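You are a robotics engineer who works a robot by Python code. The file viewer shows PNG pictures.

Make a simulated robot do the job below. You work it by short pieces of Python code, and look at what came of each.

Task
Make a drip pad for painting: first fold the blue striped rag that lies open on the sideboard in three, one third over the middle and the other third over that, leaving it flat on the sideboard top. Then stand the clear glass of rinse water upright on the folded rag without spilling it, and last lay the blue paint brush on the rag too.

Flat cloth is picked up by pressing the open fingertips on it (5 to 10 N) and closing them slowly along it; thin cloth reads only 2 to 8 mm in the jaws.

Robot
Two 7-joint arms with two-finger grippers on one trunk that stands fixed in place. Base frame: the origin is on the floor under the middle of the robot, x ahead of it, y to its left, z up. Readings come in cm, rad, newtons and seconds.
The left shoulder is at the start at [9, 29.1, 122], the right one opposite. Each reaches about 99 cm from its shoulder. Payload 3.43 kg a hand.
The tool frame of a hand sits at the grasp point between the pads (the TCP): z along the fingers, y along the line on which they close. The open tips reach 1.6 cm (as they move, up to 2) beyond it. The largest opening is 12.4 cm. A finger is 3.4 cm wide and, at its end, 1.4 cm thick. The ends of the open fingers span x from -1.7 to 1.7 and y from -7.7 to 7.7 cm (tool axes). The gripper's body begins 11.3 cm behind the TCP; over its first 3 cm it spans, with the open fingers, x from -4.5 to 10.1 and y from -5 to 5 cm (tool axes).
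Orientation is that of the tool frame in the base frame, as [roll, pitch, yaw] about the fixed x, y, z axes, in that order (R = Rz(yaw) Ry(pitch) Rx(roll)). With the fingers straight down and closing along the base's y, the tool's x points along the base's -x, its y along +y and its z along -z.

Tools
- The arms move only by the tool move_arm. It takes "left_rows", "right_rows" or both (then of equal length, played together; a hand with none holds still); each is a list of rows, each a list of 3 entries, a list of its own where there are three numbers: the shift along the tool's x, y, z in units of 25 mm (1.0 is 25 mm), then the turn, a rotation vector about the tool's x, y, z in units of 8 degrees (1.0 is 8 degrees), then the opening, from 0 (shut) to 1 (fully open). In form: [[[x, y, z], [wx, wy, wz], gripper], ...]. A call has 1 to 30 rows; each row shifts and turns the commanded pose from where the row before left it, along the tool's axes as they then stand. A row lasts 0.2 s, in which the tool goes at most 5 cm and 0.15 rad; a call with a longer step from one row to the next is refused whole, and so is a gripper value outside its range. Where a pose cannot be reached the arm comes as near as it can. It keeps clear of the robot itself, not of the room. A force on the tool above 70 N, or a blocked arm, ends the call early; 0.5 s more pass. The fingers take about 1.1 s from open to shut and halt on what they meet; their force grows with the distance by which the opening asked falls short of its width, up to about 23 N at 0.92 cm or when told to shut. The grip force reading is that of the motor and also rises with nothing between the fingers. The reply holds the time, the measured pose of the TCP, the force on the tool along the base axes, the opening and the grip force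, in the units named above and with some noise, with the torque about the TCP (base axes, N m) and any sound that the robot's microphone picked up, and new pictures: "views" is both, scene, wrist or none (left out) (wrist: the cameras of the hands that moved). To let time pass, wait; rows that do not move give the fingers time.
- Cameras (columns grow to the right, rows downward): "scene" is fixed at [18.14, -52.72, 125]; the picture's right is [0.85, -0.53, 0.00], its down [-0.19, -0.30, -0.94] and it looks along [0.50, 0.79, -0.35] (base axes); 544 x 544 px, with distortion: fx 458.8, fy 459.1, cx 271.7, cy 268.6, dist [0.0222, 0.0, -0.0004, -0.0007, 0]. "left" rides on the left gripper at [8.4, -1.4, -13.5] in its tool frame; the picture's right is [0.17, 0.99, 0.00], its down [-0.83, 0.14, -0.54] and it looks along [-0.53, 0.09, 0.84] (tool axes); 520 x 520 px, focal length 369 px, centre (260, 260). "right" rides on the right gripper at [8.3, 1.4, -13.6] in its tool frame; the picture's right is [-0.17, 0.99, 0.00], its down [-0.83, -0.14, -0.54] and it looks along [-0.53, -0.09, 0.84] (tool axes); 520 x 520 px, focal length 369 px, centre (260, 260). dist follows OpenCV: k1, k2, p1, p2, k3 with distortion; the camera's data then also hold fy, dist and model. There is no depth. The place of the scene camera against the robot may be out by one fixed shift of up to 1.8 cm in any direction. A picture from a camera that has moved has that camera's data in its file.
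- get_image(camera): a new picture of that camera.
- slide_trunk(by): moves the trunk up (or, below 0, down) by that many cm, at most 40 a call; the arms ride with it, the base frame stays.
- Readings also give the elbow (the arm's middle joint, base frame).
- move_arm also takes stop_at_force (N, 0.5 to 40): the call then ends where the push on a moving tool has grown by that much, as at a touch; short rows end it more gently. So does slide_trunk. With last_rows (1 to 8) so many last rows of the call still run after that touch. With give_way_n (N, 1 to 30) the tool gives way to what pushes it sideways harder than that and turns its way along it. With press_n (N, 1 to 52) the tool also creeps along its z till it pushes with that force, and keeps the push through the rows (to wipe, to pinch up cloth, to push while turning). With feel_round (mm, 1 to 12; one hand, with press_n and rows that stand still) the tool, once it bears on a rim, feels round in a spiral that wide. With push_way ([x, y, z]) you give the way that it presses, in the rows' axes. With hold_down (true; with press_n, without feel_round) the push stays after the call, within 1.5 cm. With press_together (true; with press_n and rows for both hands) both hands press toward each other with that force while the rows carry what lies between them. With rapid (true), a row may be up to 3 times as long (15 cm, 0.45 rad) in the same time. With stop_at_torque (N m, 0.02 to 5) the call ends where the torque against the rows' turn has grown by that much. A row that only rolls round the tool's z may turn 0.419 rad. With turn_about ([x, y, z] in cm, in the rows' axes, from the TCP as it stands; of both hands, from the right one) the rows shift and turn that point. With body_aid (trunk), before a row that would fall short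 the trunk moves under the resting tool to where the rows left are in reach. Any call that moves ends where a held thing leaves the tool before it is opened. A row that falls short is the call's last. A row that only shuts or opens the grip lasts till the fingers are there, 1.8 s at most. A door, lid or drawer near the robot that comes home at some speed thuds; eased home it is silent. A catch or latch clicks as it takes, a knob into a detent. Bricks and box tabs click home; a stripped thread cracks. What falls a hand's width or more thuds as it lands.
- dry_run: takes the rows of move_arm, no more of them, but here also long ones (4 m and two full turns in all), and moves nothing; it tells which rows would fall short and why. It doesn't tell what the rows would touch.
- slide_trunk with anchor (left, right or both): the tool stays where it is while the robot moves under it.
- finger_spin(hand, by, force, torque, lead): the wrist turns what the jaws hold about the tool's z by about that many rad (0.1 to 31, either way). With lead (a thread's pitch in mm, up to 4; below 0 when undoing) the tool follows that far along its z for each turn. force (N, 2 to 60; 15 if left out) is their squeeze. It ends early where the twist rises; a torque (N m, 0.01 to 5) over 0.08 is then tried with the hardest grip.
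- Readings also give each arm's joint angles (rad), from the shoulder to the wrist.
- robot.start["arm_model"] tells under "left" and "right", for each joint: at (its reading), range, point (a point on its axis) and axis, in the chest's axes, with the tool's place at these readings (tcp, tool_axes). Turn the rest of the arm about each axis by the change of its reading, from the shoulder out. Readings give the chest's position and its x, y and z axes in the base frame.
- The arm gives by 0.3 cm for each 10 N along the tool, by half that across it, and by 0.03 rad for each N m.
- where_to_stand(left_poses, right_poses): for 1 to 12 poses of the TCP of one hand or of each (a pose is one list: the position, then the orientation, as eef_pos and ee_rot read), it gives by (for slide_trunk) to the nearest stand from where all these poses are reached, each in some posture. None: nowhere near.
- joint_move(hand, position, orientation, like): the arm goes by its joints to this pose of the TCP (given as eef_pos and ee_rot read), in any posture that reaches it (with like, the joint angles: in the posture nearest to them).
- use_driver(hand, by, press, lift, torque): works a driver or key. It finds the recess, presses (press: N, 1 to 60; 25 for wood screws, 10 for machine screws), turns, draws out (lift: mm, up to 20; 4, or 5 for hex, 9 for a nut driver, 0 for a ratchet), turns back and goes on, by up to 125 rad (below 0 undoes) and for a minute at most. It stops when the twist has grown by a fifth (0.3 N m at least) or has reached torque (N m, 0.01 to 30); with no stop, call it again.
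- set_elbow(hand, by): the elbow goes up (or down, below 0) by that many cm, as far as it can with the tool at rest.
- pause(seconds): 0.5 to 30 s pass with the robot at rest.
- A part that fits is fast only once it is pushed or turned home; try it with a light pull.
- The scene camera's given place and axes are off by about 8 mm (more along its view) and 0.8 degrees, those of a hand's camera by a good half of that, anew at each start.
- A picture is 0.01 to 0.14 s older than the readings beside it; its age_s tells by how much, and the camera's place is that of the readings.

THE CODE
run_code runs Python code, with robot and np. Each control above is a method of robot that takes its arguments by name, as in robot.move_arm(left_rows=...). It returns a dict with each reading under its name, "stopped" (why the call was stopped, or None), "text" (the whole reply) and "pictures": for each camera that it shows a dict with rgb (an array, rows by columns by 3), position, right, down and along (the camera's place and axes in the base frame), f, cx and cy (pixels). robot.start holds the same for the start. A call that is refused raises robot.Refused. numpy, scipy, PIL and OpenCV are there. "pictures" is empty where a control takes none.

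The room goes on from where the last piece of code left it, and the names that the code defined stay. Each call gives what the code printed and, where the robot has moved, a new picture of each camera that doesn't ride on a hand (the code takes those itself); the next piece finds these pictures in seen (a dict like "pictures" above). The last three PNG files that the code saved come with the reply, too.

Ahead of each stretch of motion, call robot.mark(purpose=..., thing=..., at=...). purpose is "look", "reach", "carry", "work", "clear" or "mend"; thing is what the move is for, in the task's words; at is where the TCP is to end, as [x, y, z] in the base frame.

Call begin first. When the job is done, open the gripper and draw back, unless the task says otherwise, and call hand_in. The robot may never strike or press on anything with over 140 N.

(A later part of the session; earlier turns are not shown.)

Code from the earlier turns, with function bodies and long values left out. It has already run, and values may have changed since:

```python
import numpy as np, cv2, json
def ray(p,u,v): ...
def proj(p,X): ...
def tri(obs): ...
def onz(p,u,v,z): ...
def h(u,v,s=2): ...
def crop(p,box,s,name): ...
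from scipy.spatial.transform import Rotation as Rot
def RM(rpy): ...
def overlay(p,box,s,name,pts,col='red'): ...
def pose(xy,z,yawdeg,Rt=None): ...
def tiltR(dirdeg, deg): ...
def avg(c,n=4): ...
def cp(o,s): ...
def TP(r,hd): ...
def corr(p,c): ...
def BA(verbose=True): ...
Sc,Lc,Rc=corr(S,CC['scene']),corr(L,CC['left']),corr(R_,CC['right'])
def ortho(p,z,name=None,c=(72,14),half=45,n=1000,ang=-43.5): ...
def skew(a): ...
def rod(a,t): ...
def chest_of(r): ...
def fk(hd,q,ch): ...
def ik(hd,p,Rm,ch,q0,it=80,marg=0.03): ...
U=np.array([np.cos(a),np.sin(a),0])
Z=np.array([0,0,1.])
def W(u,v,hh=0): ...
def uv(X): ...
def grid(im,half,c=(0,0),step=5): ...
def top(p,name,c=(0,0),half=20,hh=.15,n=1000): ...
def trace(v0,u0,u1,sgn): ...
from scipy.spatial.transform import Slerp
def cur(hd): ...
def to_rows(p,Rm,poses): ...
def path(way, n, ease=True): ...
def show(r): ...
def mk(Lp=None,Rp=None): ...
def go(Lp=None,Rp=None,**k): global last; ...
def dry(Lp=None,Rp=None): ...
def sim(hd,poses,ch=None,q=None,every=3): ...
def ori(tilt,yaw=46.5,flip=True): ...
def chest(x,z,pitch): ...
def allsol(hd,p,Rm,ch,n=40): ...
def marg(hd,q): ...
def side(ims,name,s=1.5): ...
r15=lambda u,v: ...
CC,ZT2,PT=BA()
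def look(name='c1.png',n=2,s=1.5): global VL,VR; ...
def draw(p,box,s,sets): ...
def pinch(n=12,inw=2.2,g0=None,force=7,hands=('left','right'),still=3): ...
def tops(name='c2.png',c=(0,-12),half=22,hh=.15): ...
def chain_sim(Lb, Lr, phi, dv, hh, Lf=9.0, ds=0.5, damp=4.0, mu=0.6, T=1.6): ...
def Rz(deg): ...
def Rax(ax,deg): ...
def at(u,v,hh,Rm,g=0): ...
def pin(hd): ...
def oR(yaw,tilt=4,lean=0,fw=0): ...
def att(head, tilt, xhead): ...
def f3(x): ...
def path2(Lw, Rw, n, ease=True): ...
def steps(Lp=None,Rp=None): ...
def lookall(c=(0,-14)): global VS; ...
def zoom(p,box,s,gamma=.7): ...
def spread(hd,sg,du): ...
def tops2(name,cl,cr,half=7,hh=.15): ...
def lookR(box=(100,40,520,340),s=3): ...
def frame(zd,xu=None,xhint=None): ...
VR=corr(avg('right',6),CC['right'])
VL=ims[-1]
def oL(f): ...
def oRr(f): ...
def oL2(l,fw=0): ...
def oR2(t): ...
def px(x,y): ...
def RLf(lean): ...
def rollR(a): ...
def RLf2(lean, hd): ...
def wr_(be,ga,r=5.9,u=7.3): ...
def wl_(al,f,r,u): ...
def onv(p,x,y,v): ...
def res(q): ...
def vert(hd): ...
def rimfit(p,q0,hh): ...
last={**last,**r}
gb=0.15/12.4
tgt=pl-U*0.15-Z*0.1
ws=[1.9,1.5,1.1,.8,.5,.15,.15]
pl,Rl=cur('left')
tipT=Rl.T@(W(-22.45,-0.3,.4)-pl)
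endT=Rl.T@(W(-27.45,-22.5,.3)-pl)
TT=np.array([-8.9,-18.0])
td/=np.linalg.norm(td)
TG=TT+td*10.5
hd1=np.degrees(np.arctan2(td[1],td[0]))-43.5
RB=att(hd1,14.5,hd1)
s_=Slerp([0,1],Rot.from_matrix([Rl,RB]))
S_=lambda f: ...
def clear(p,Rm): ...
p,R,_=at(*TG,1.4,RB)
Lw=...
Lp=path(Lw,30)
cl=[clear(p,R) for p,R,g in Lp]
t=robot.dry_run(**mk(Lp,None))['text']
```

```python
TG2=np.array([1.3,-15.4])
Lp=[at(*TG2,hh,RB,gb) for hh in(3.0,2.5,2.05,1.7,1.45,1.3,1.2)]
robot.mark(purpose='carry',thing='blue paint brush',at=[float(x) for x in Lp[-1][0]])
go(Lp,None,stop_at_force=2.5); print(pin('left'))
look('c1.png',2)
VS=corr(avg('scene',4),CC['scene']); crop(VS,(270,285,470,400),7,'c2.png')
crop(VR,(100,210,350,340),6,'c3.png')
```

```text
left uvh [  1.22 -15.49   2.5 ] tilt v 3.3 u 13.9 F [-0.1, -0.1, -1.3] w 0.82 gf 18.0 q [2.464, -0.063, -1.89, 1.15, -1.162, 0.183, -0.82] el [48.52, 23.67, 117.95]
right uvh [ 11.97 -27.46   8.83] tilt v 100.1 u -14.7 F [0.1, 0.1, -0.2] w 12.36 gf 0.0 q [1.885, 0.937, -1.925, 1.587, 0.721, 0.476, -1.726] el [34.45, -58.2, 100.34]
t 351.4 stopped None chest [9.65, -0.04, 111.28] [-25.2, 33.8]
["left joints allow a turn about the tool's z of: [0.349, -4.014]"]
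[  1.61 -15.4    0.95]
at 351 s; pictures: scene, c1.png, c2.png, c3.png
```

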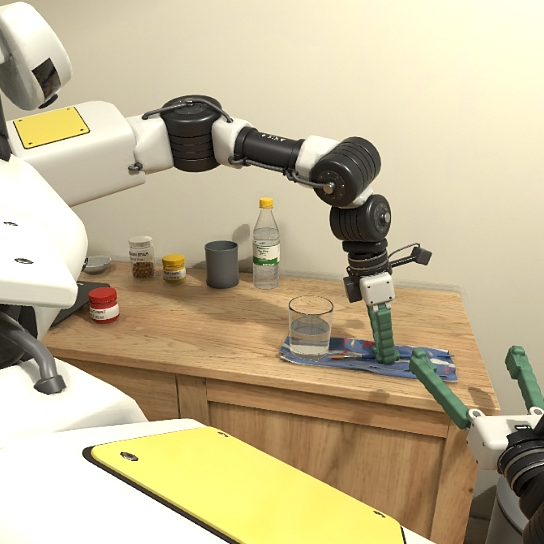

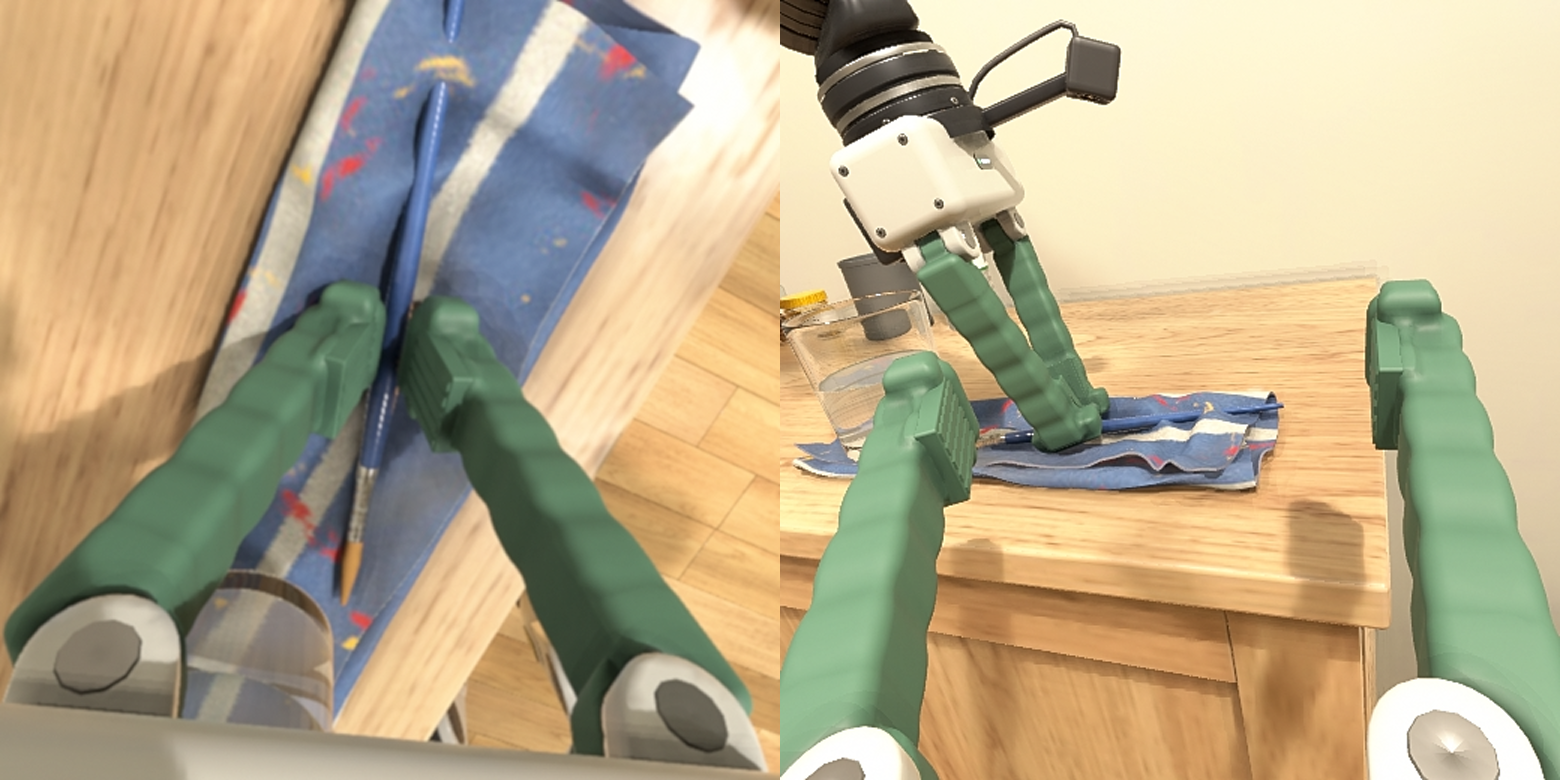

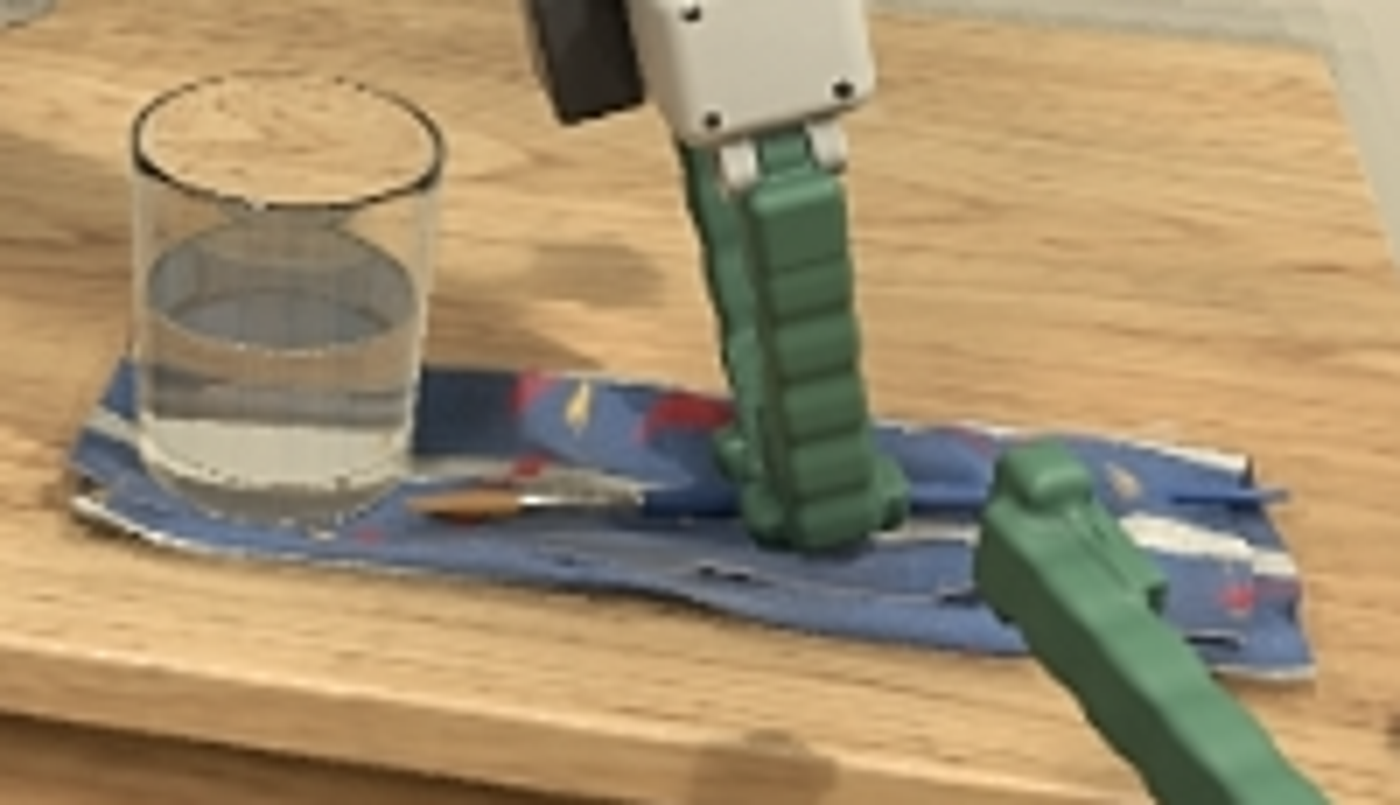

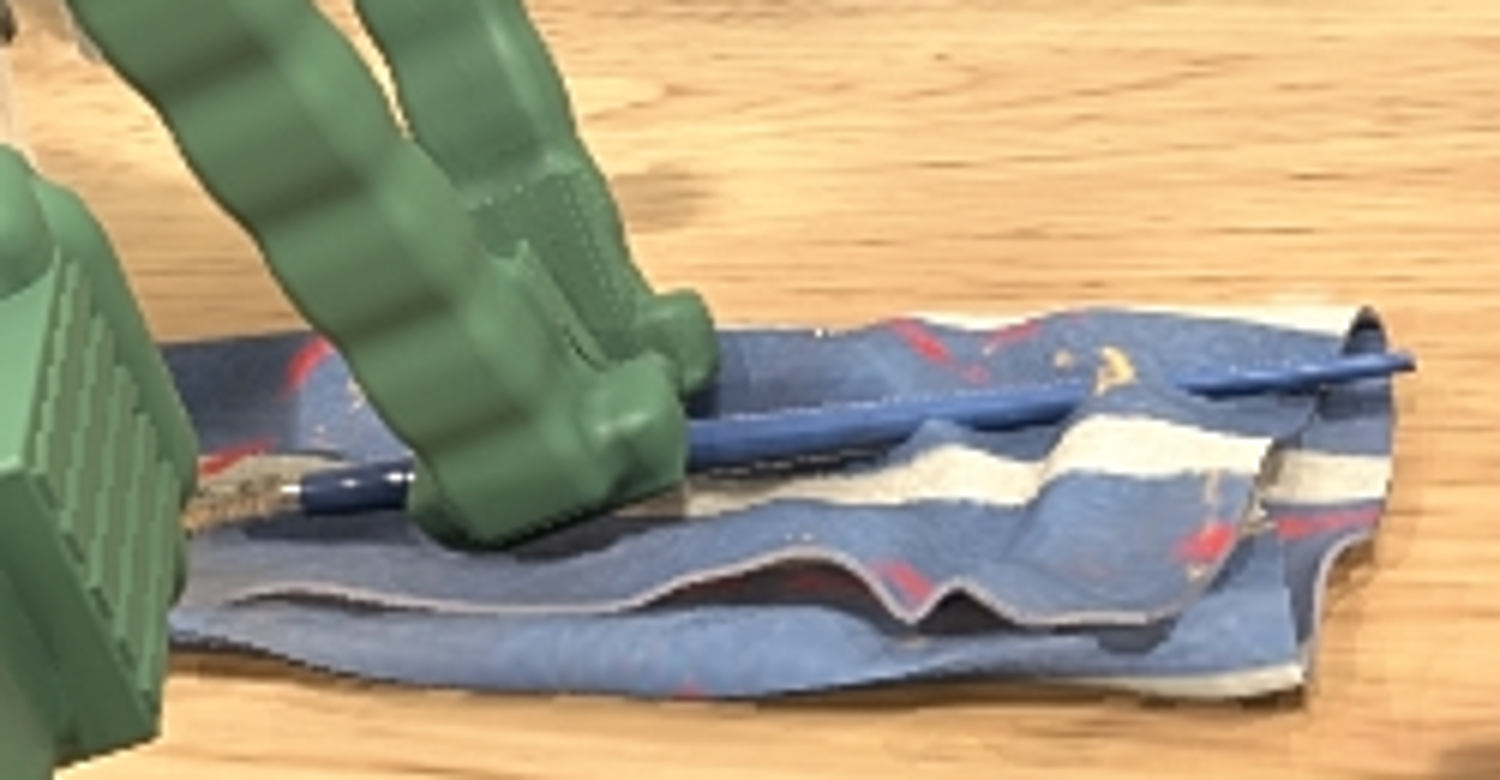

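```python
pl,Rl=cur('left')
Lp=[(pl+Z*dz,Rl,w/12.4) for w,dz in((.6,0),(1.0,.02),(1.4,.08),(1.8,.15),(2.1,.25),(2.2,.3))]
robot.mark(purpose='clear',thing='blue paint brush',at=[float(x) for x in Lp[-1][0]])
go(Lp,None); print(pin('left'))
look('c1.png',2)
VS=corr(avg('scene',4),CC['scene']); crop(VS,(270,285,470,400),7,'c2.png')
crop(VR,(100,210,350,340),6,'c3.png')
```

```text
left uvh [  0.96 -15.59   2.78] tilt v 3.3 u 14.1 F [-0.3, -0.9, 1.1] w 2.1 gf 0.1 q [2.468, -0.058, -1.885, 1.162, -1.166, 0.182, -0.813] el [48.63, 23.93, 117.82]
right uvh [ 11.96 -27.47   8.83] tilt v 100.1 u -14.7 F [0.9, 0.1, -0.6] w 12.36 gf 0.0 q [1.885, 0.937, -1.925, 1.587, 0.721, 0.476, -1.726] el [34.45, -58.2, 100.34]
t 353.0 stopped None chest [9.64, -0.04, 111.28] [-25.2, 33.8]
["left joints allow a turn about the tool's z of: [0.349, -4.014]"]
[  1.35 -15.5    1.23]
at 353 s; pictures: scene, c1.png, c2.png, c3.png
```

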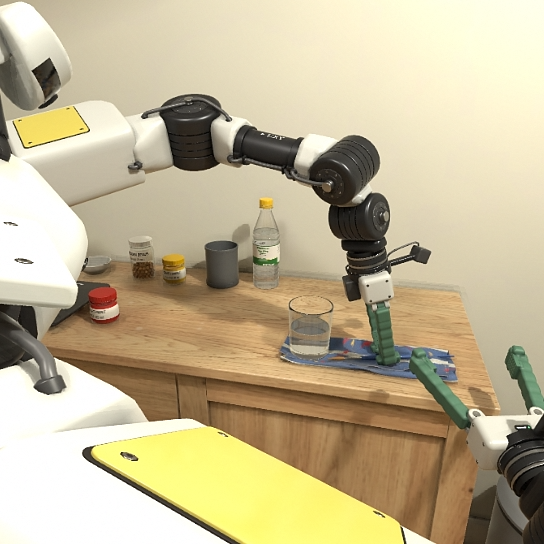

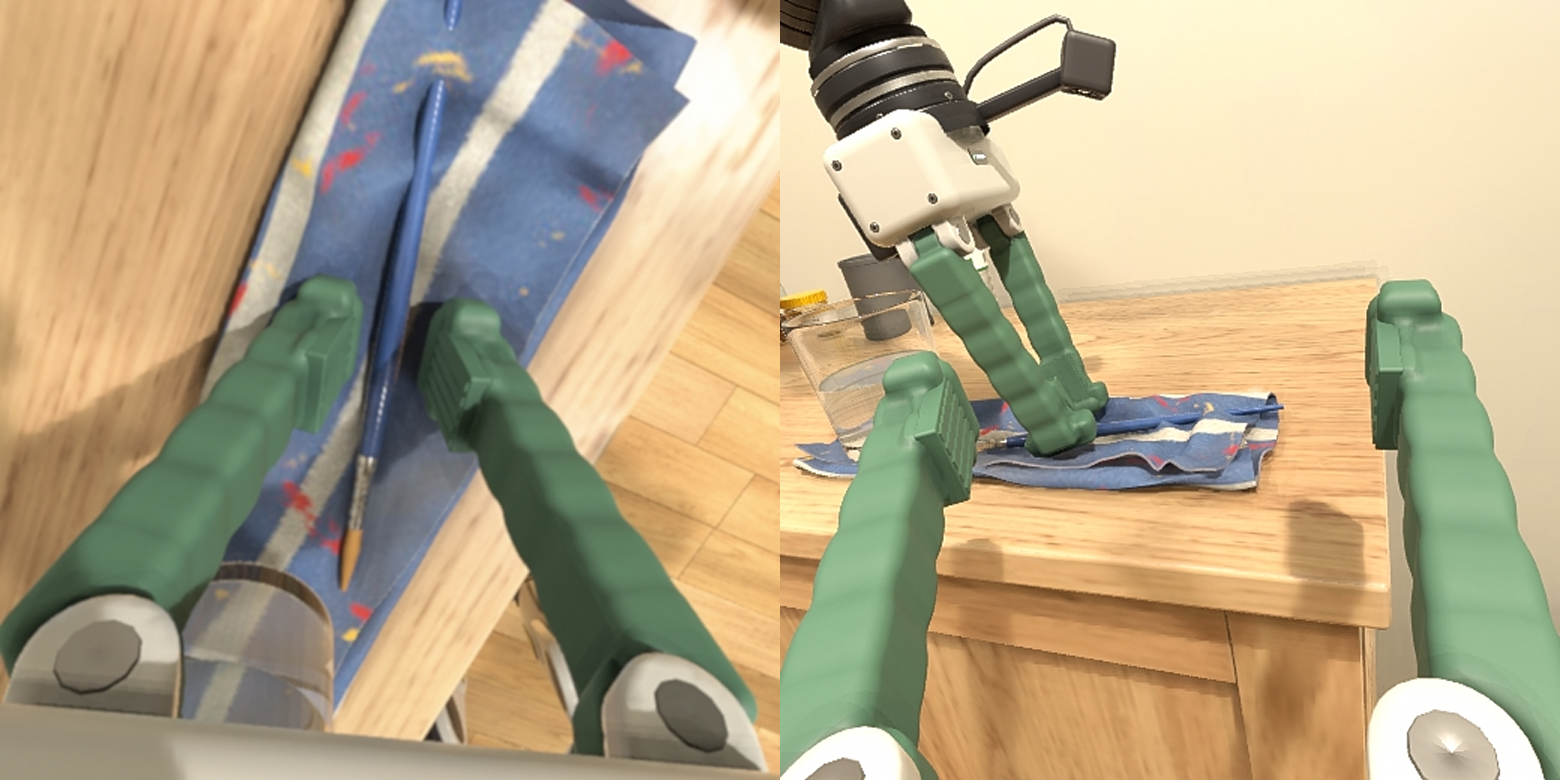

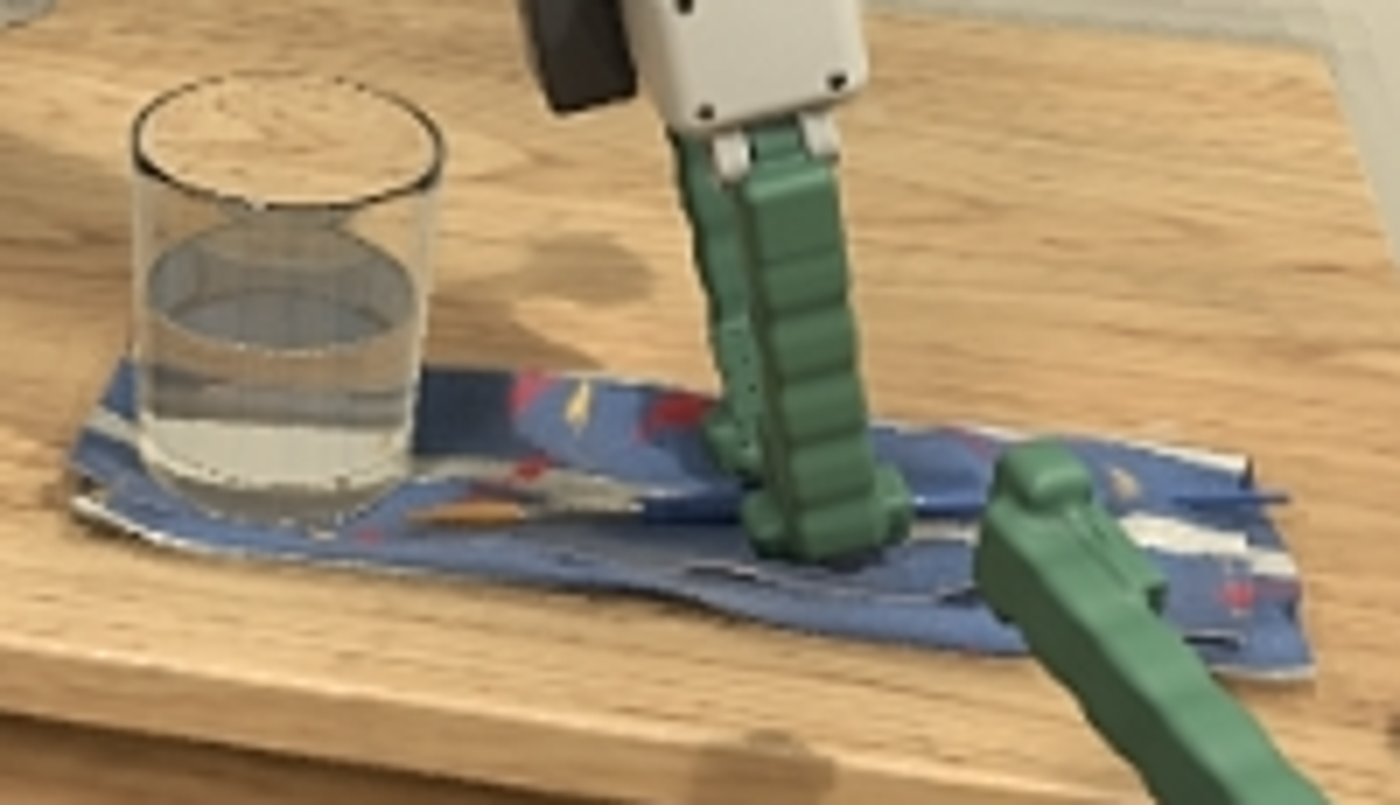

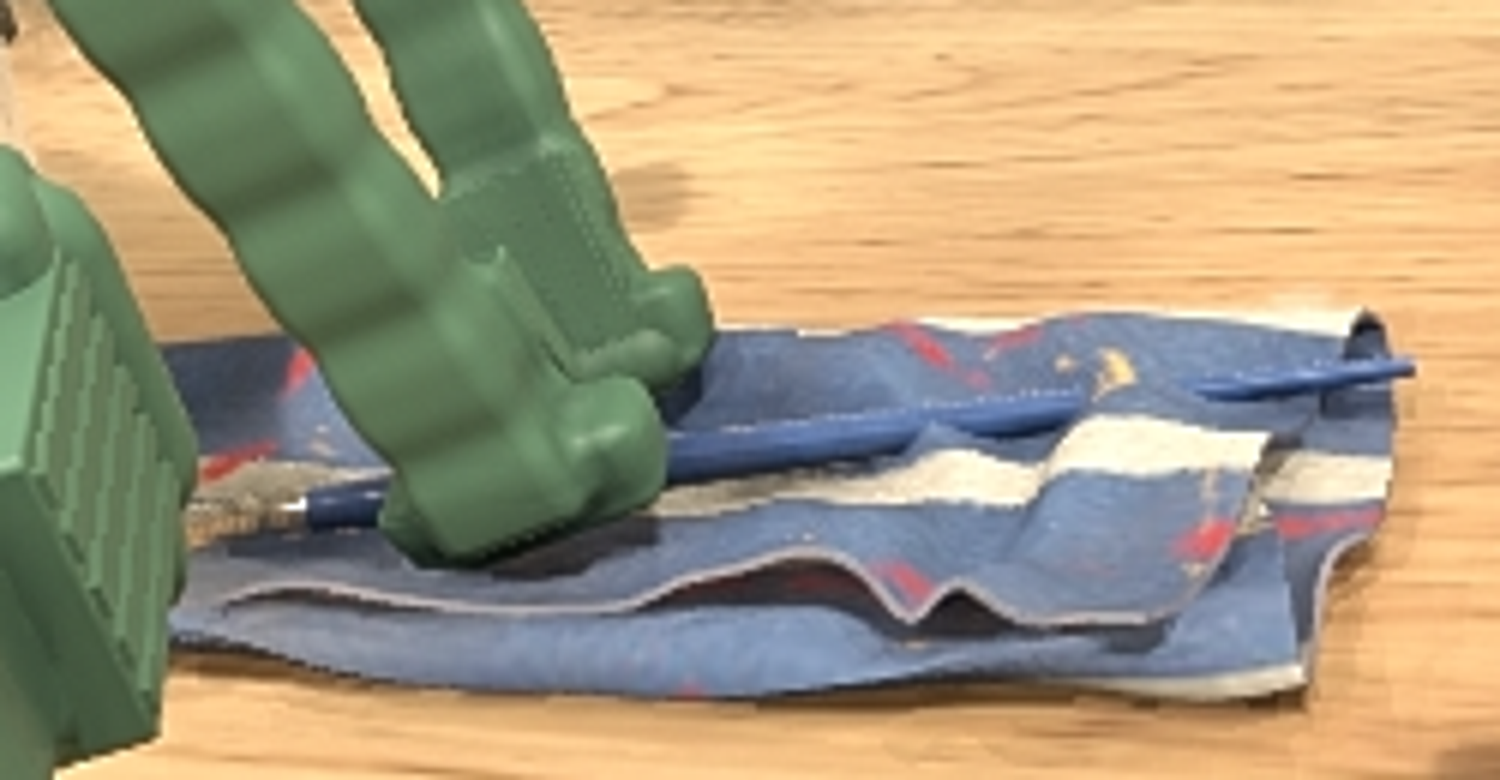

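```python
pl,Rl=cur('left'); a=uv(pl); g2=2.2/12.4
Lw=[(pl,Rl,g2),(W(a[0]-.2,a[1],7),Rl,g2),(W(-0.5,-17,13.5),att(hd1,20,hd1),3.5/12.4),(W(-7,-27,21),att(-35,30,-35),1)]
Lp=path(Lw,14)
t=robot.dry_run(**mk(Lp,None))['text']; print(t,steps(Lp,None))
if t.startswith('every'):
    robot.mark(purpose='clear',thing='blue paint brush',at=[float(x) for x in Lp[-1][0]])
    go(Lp,None)
    r=robot.pause(seconds=1.5); last={**last,**r}
    look('c1.png',2)
    VS=corr(avg('scene',4),CC['scene']); crop(VS,(270,285,470,400),7,'c2.png')
    side([Sc['rgb'],VS['rgb']],'c3.png',1.5)
```

```text
every row is in reach [(2.19, 0.032)]
left uvh [ -7.04 -27.22  21.01] tilt v 5.1 u 29.6 F [0.4, -0.2, -0.8] w 12.4 gf 0.0 q [2.766, 0.124, -1.581, 1.861, -1.262, 0.037, -0.363] el [44.44, 30.72, 129.8]
right uvh [ 11.96 -27.47   8.84] tilt v 100.1 u -14.8 F [-1.3, 0.2, 0.9] w 12.36 gf 0.0 q [1.88, 0.934, -1.925, 1.583, 0.723, 0.478, -1.726] el [34.45, -58.2, 100.34]
t 356.3 stopped None chest [9.6, -0.02, 111.51] [-25.2, 33.8]
["left joints allow a turn about the tool's z of: [2.618, -3.316]"]
at 358 s; pictures: scene, c1.png, c2.png, c3.png
```

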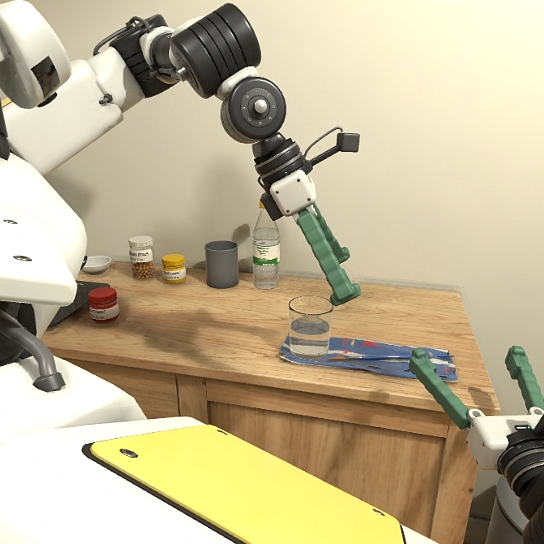

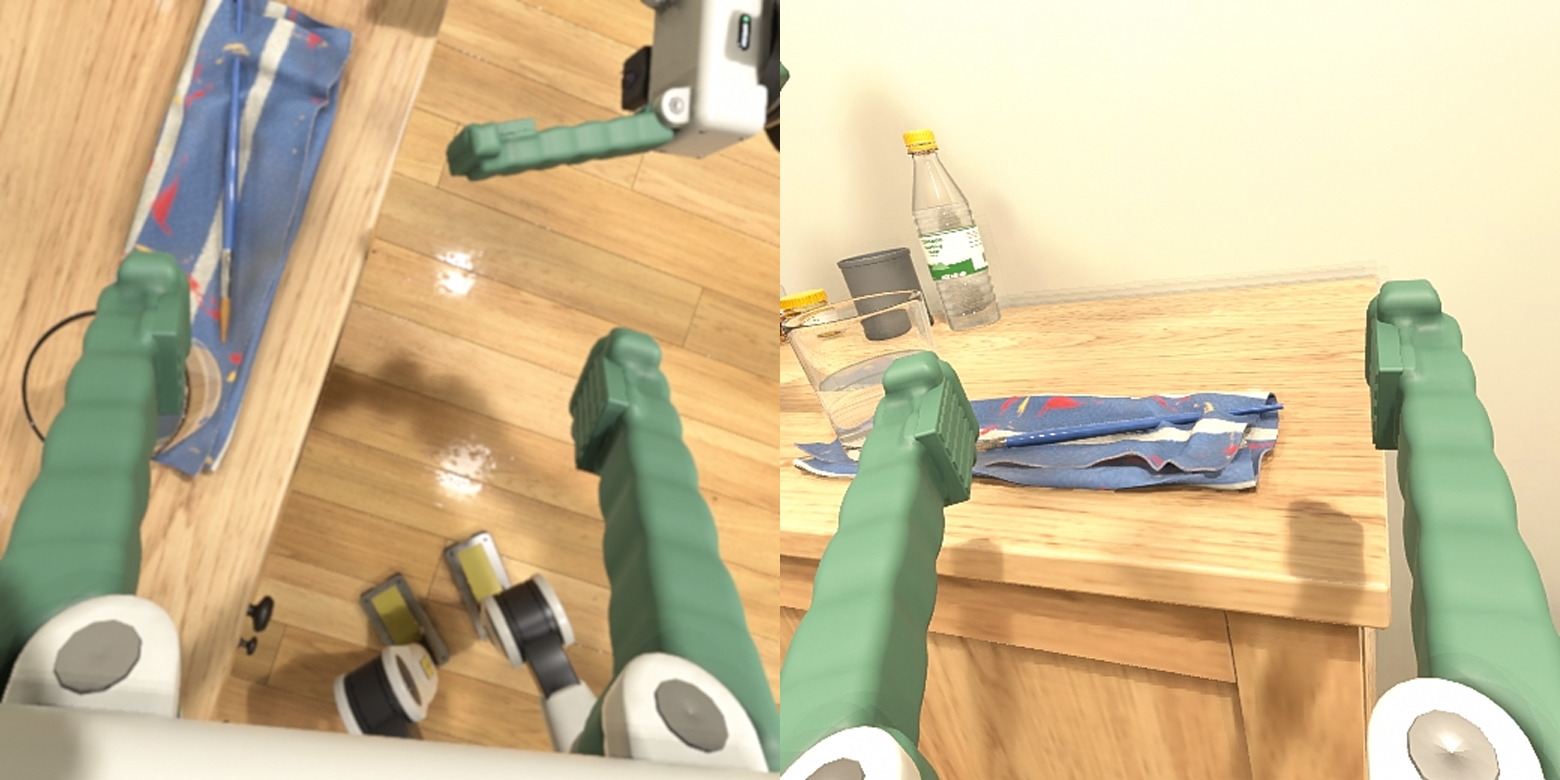

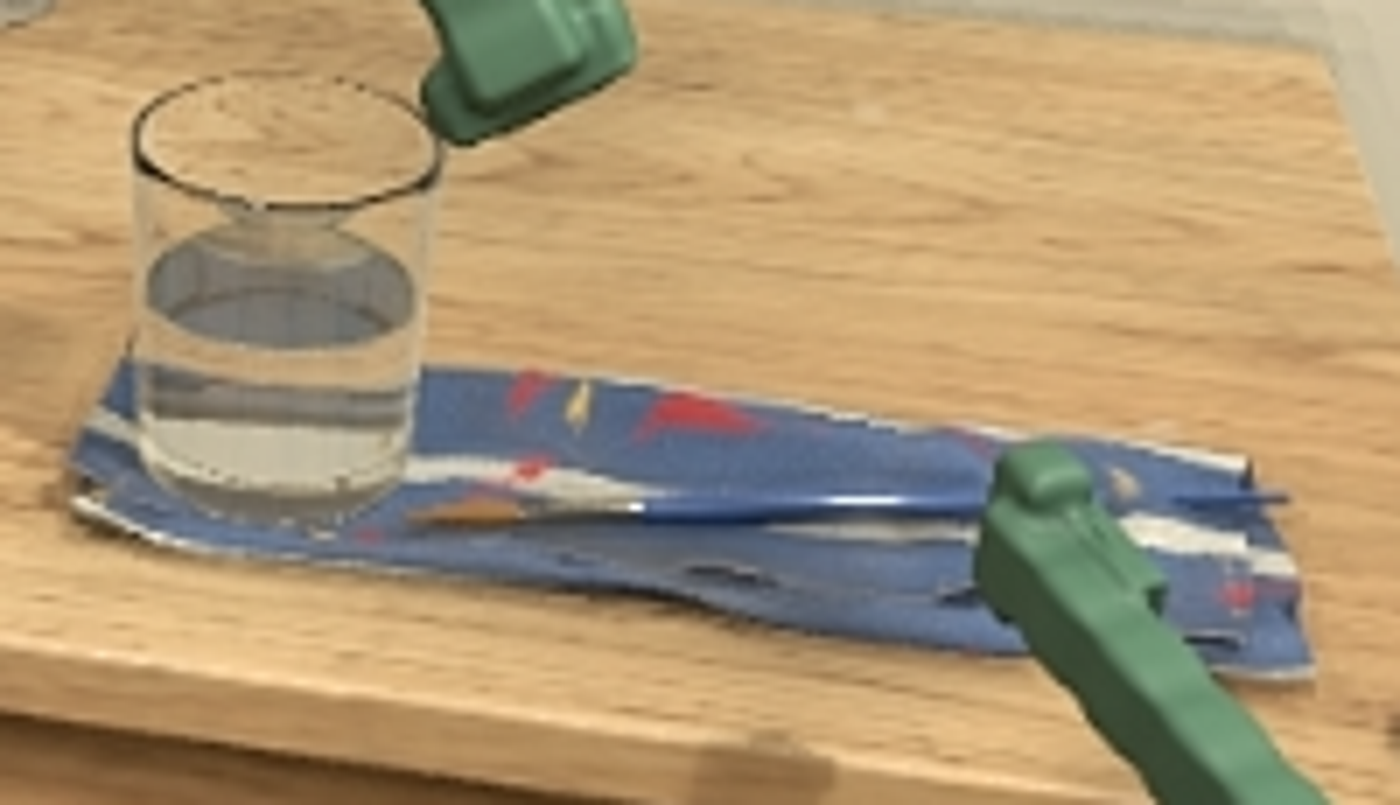

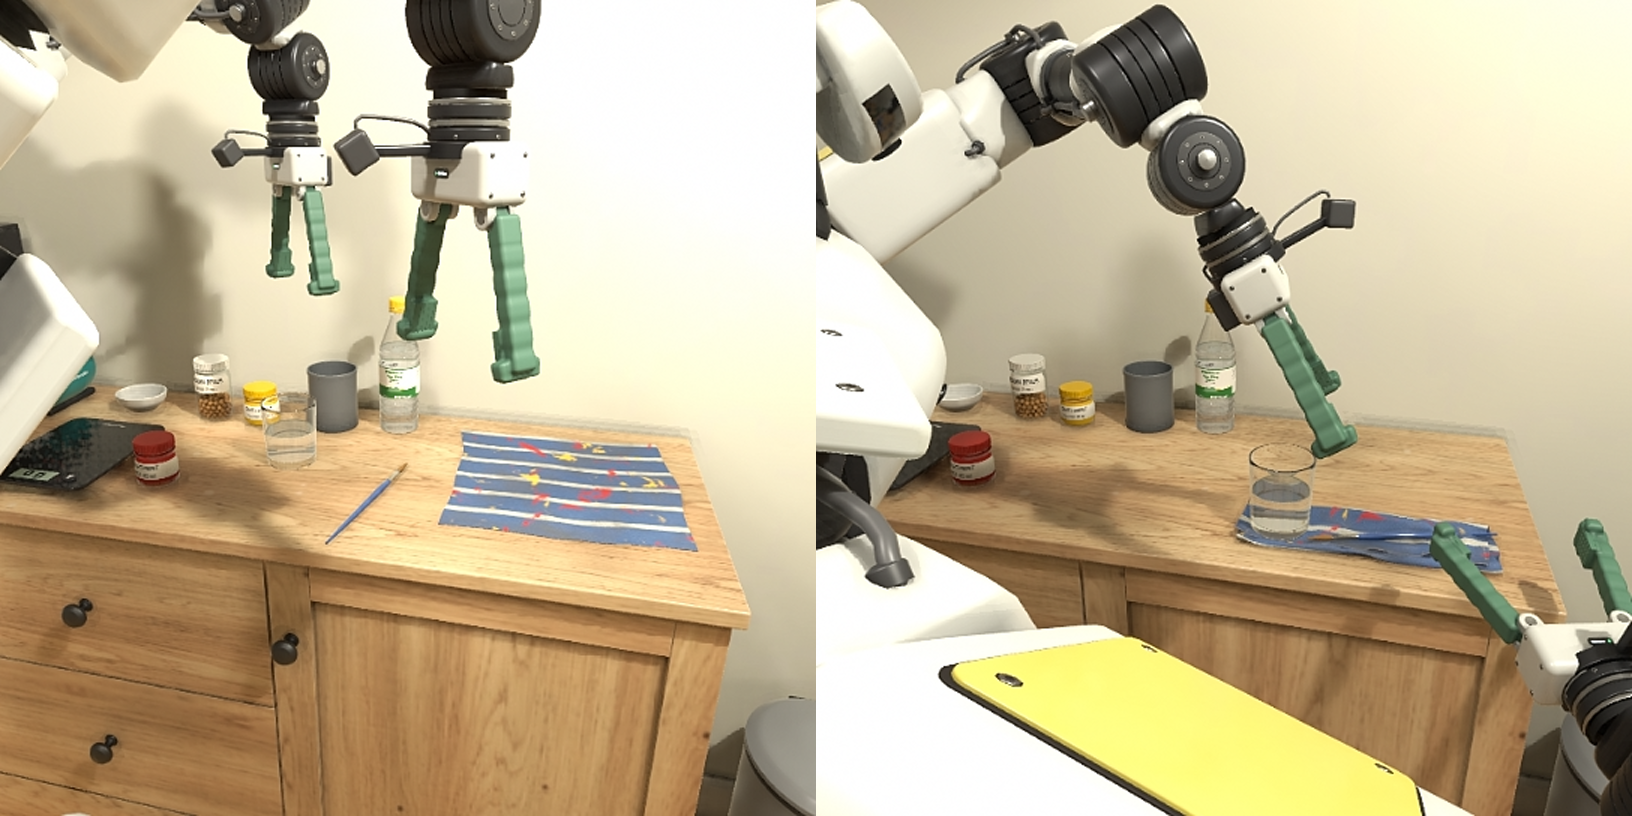

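Request:
hand_in()

```text
Handed in.
```

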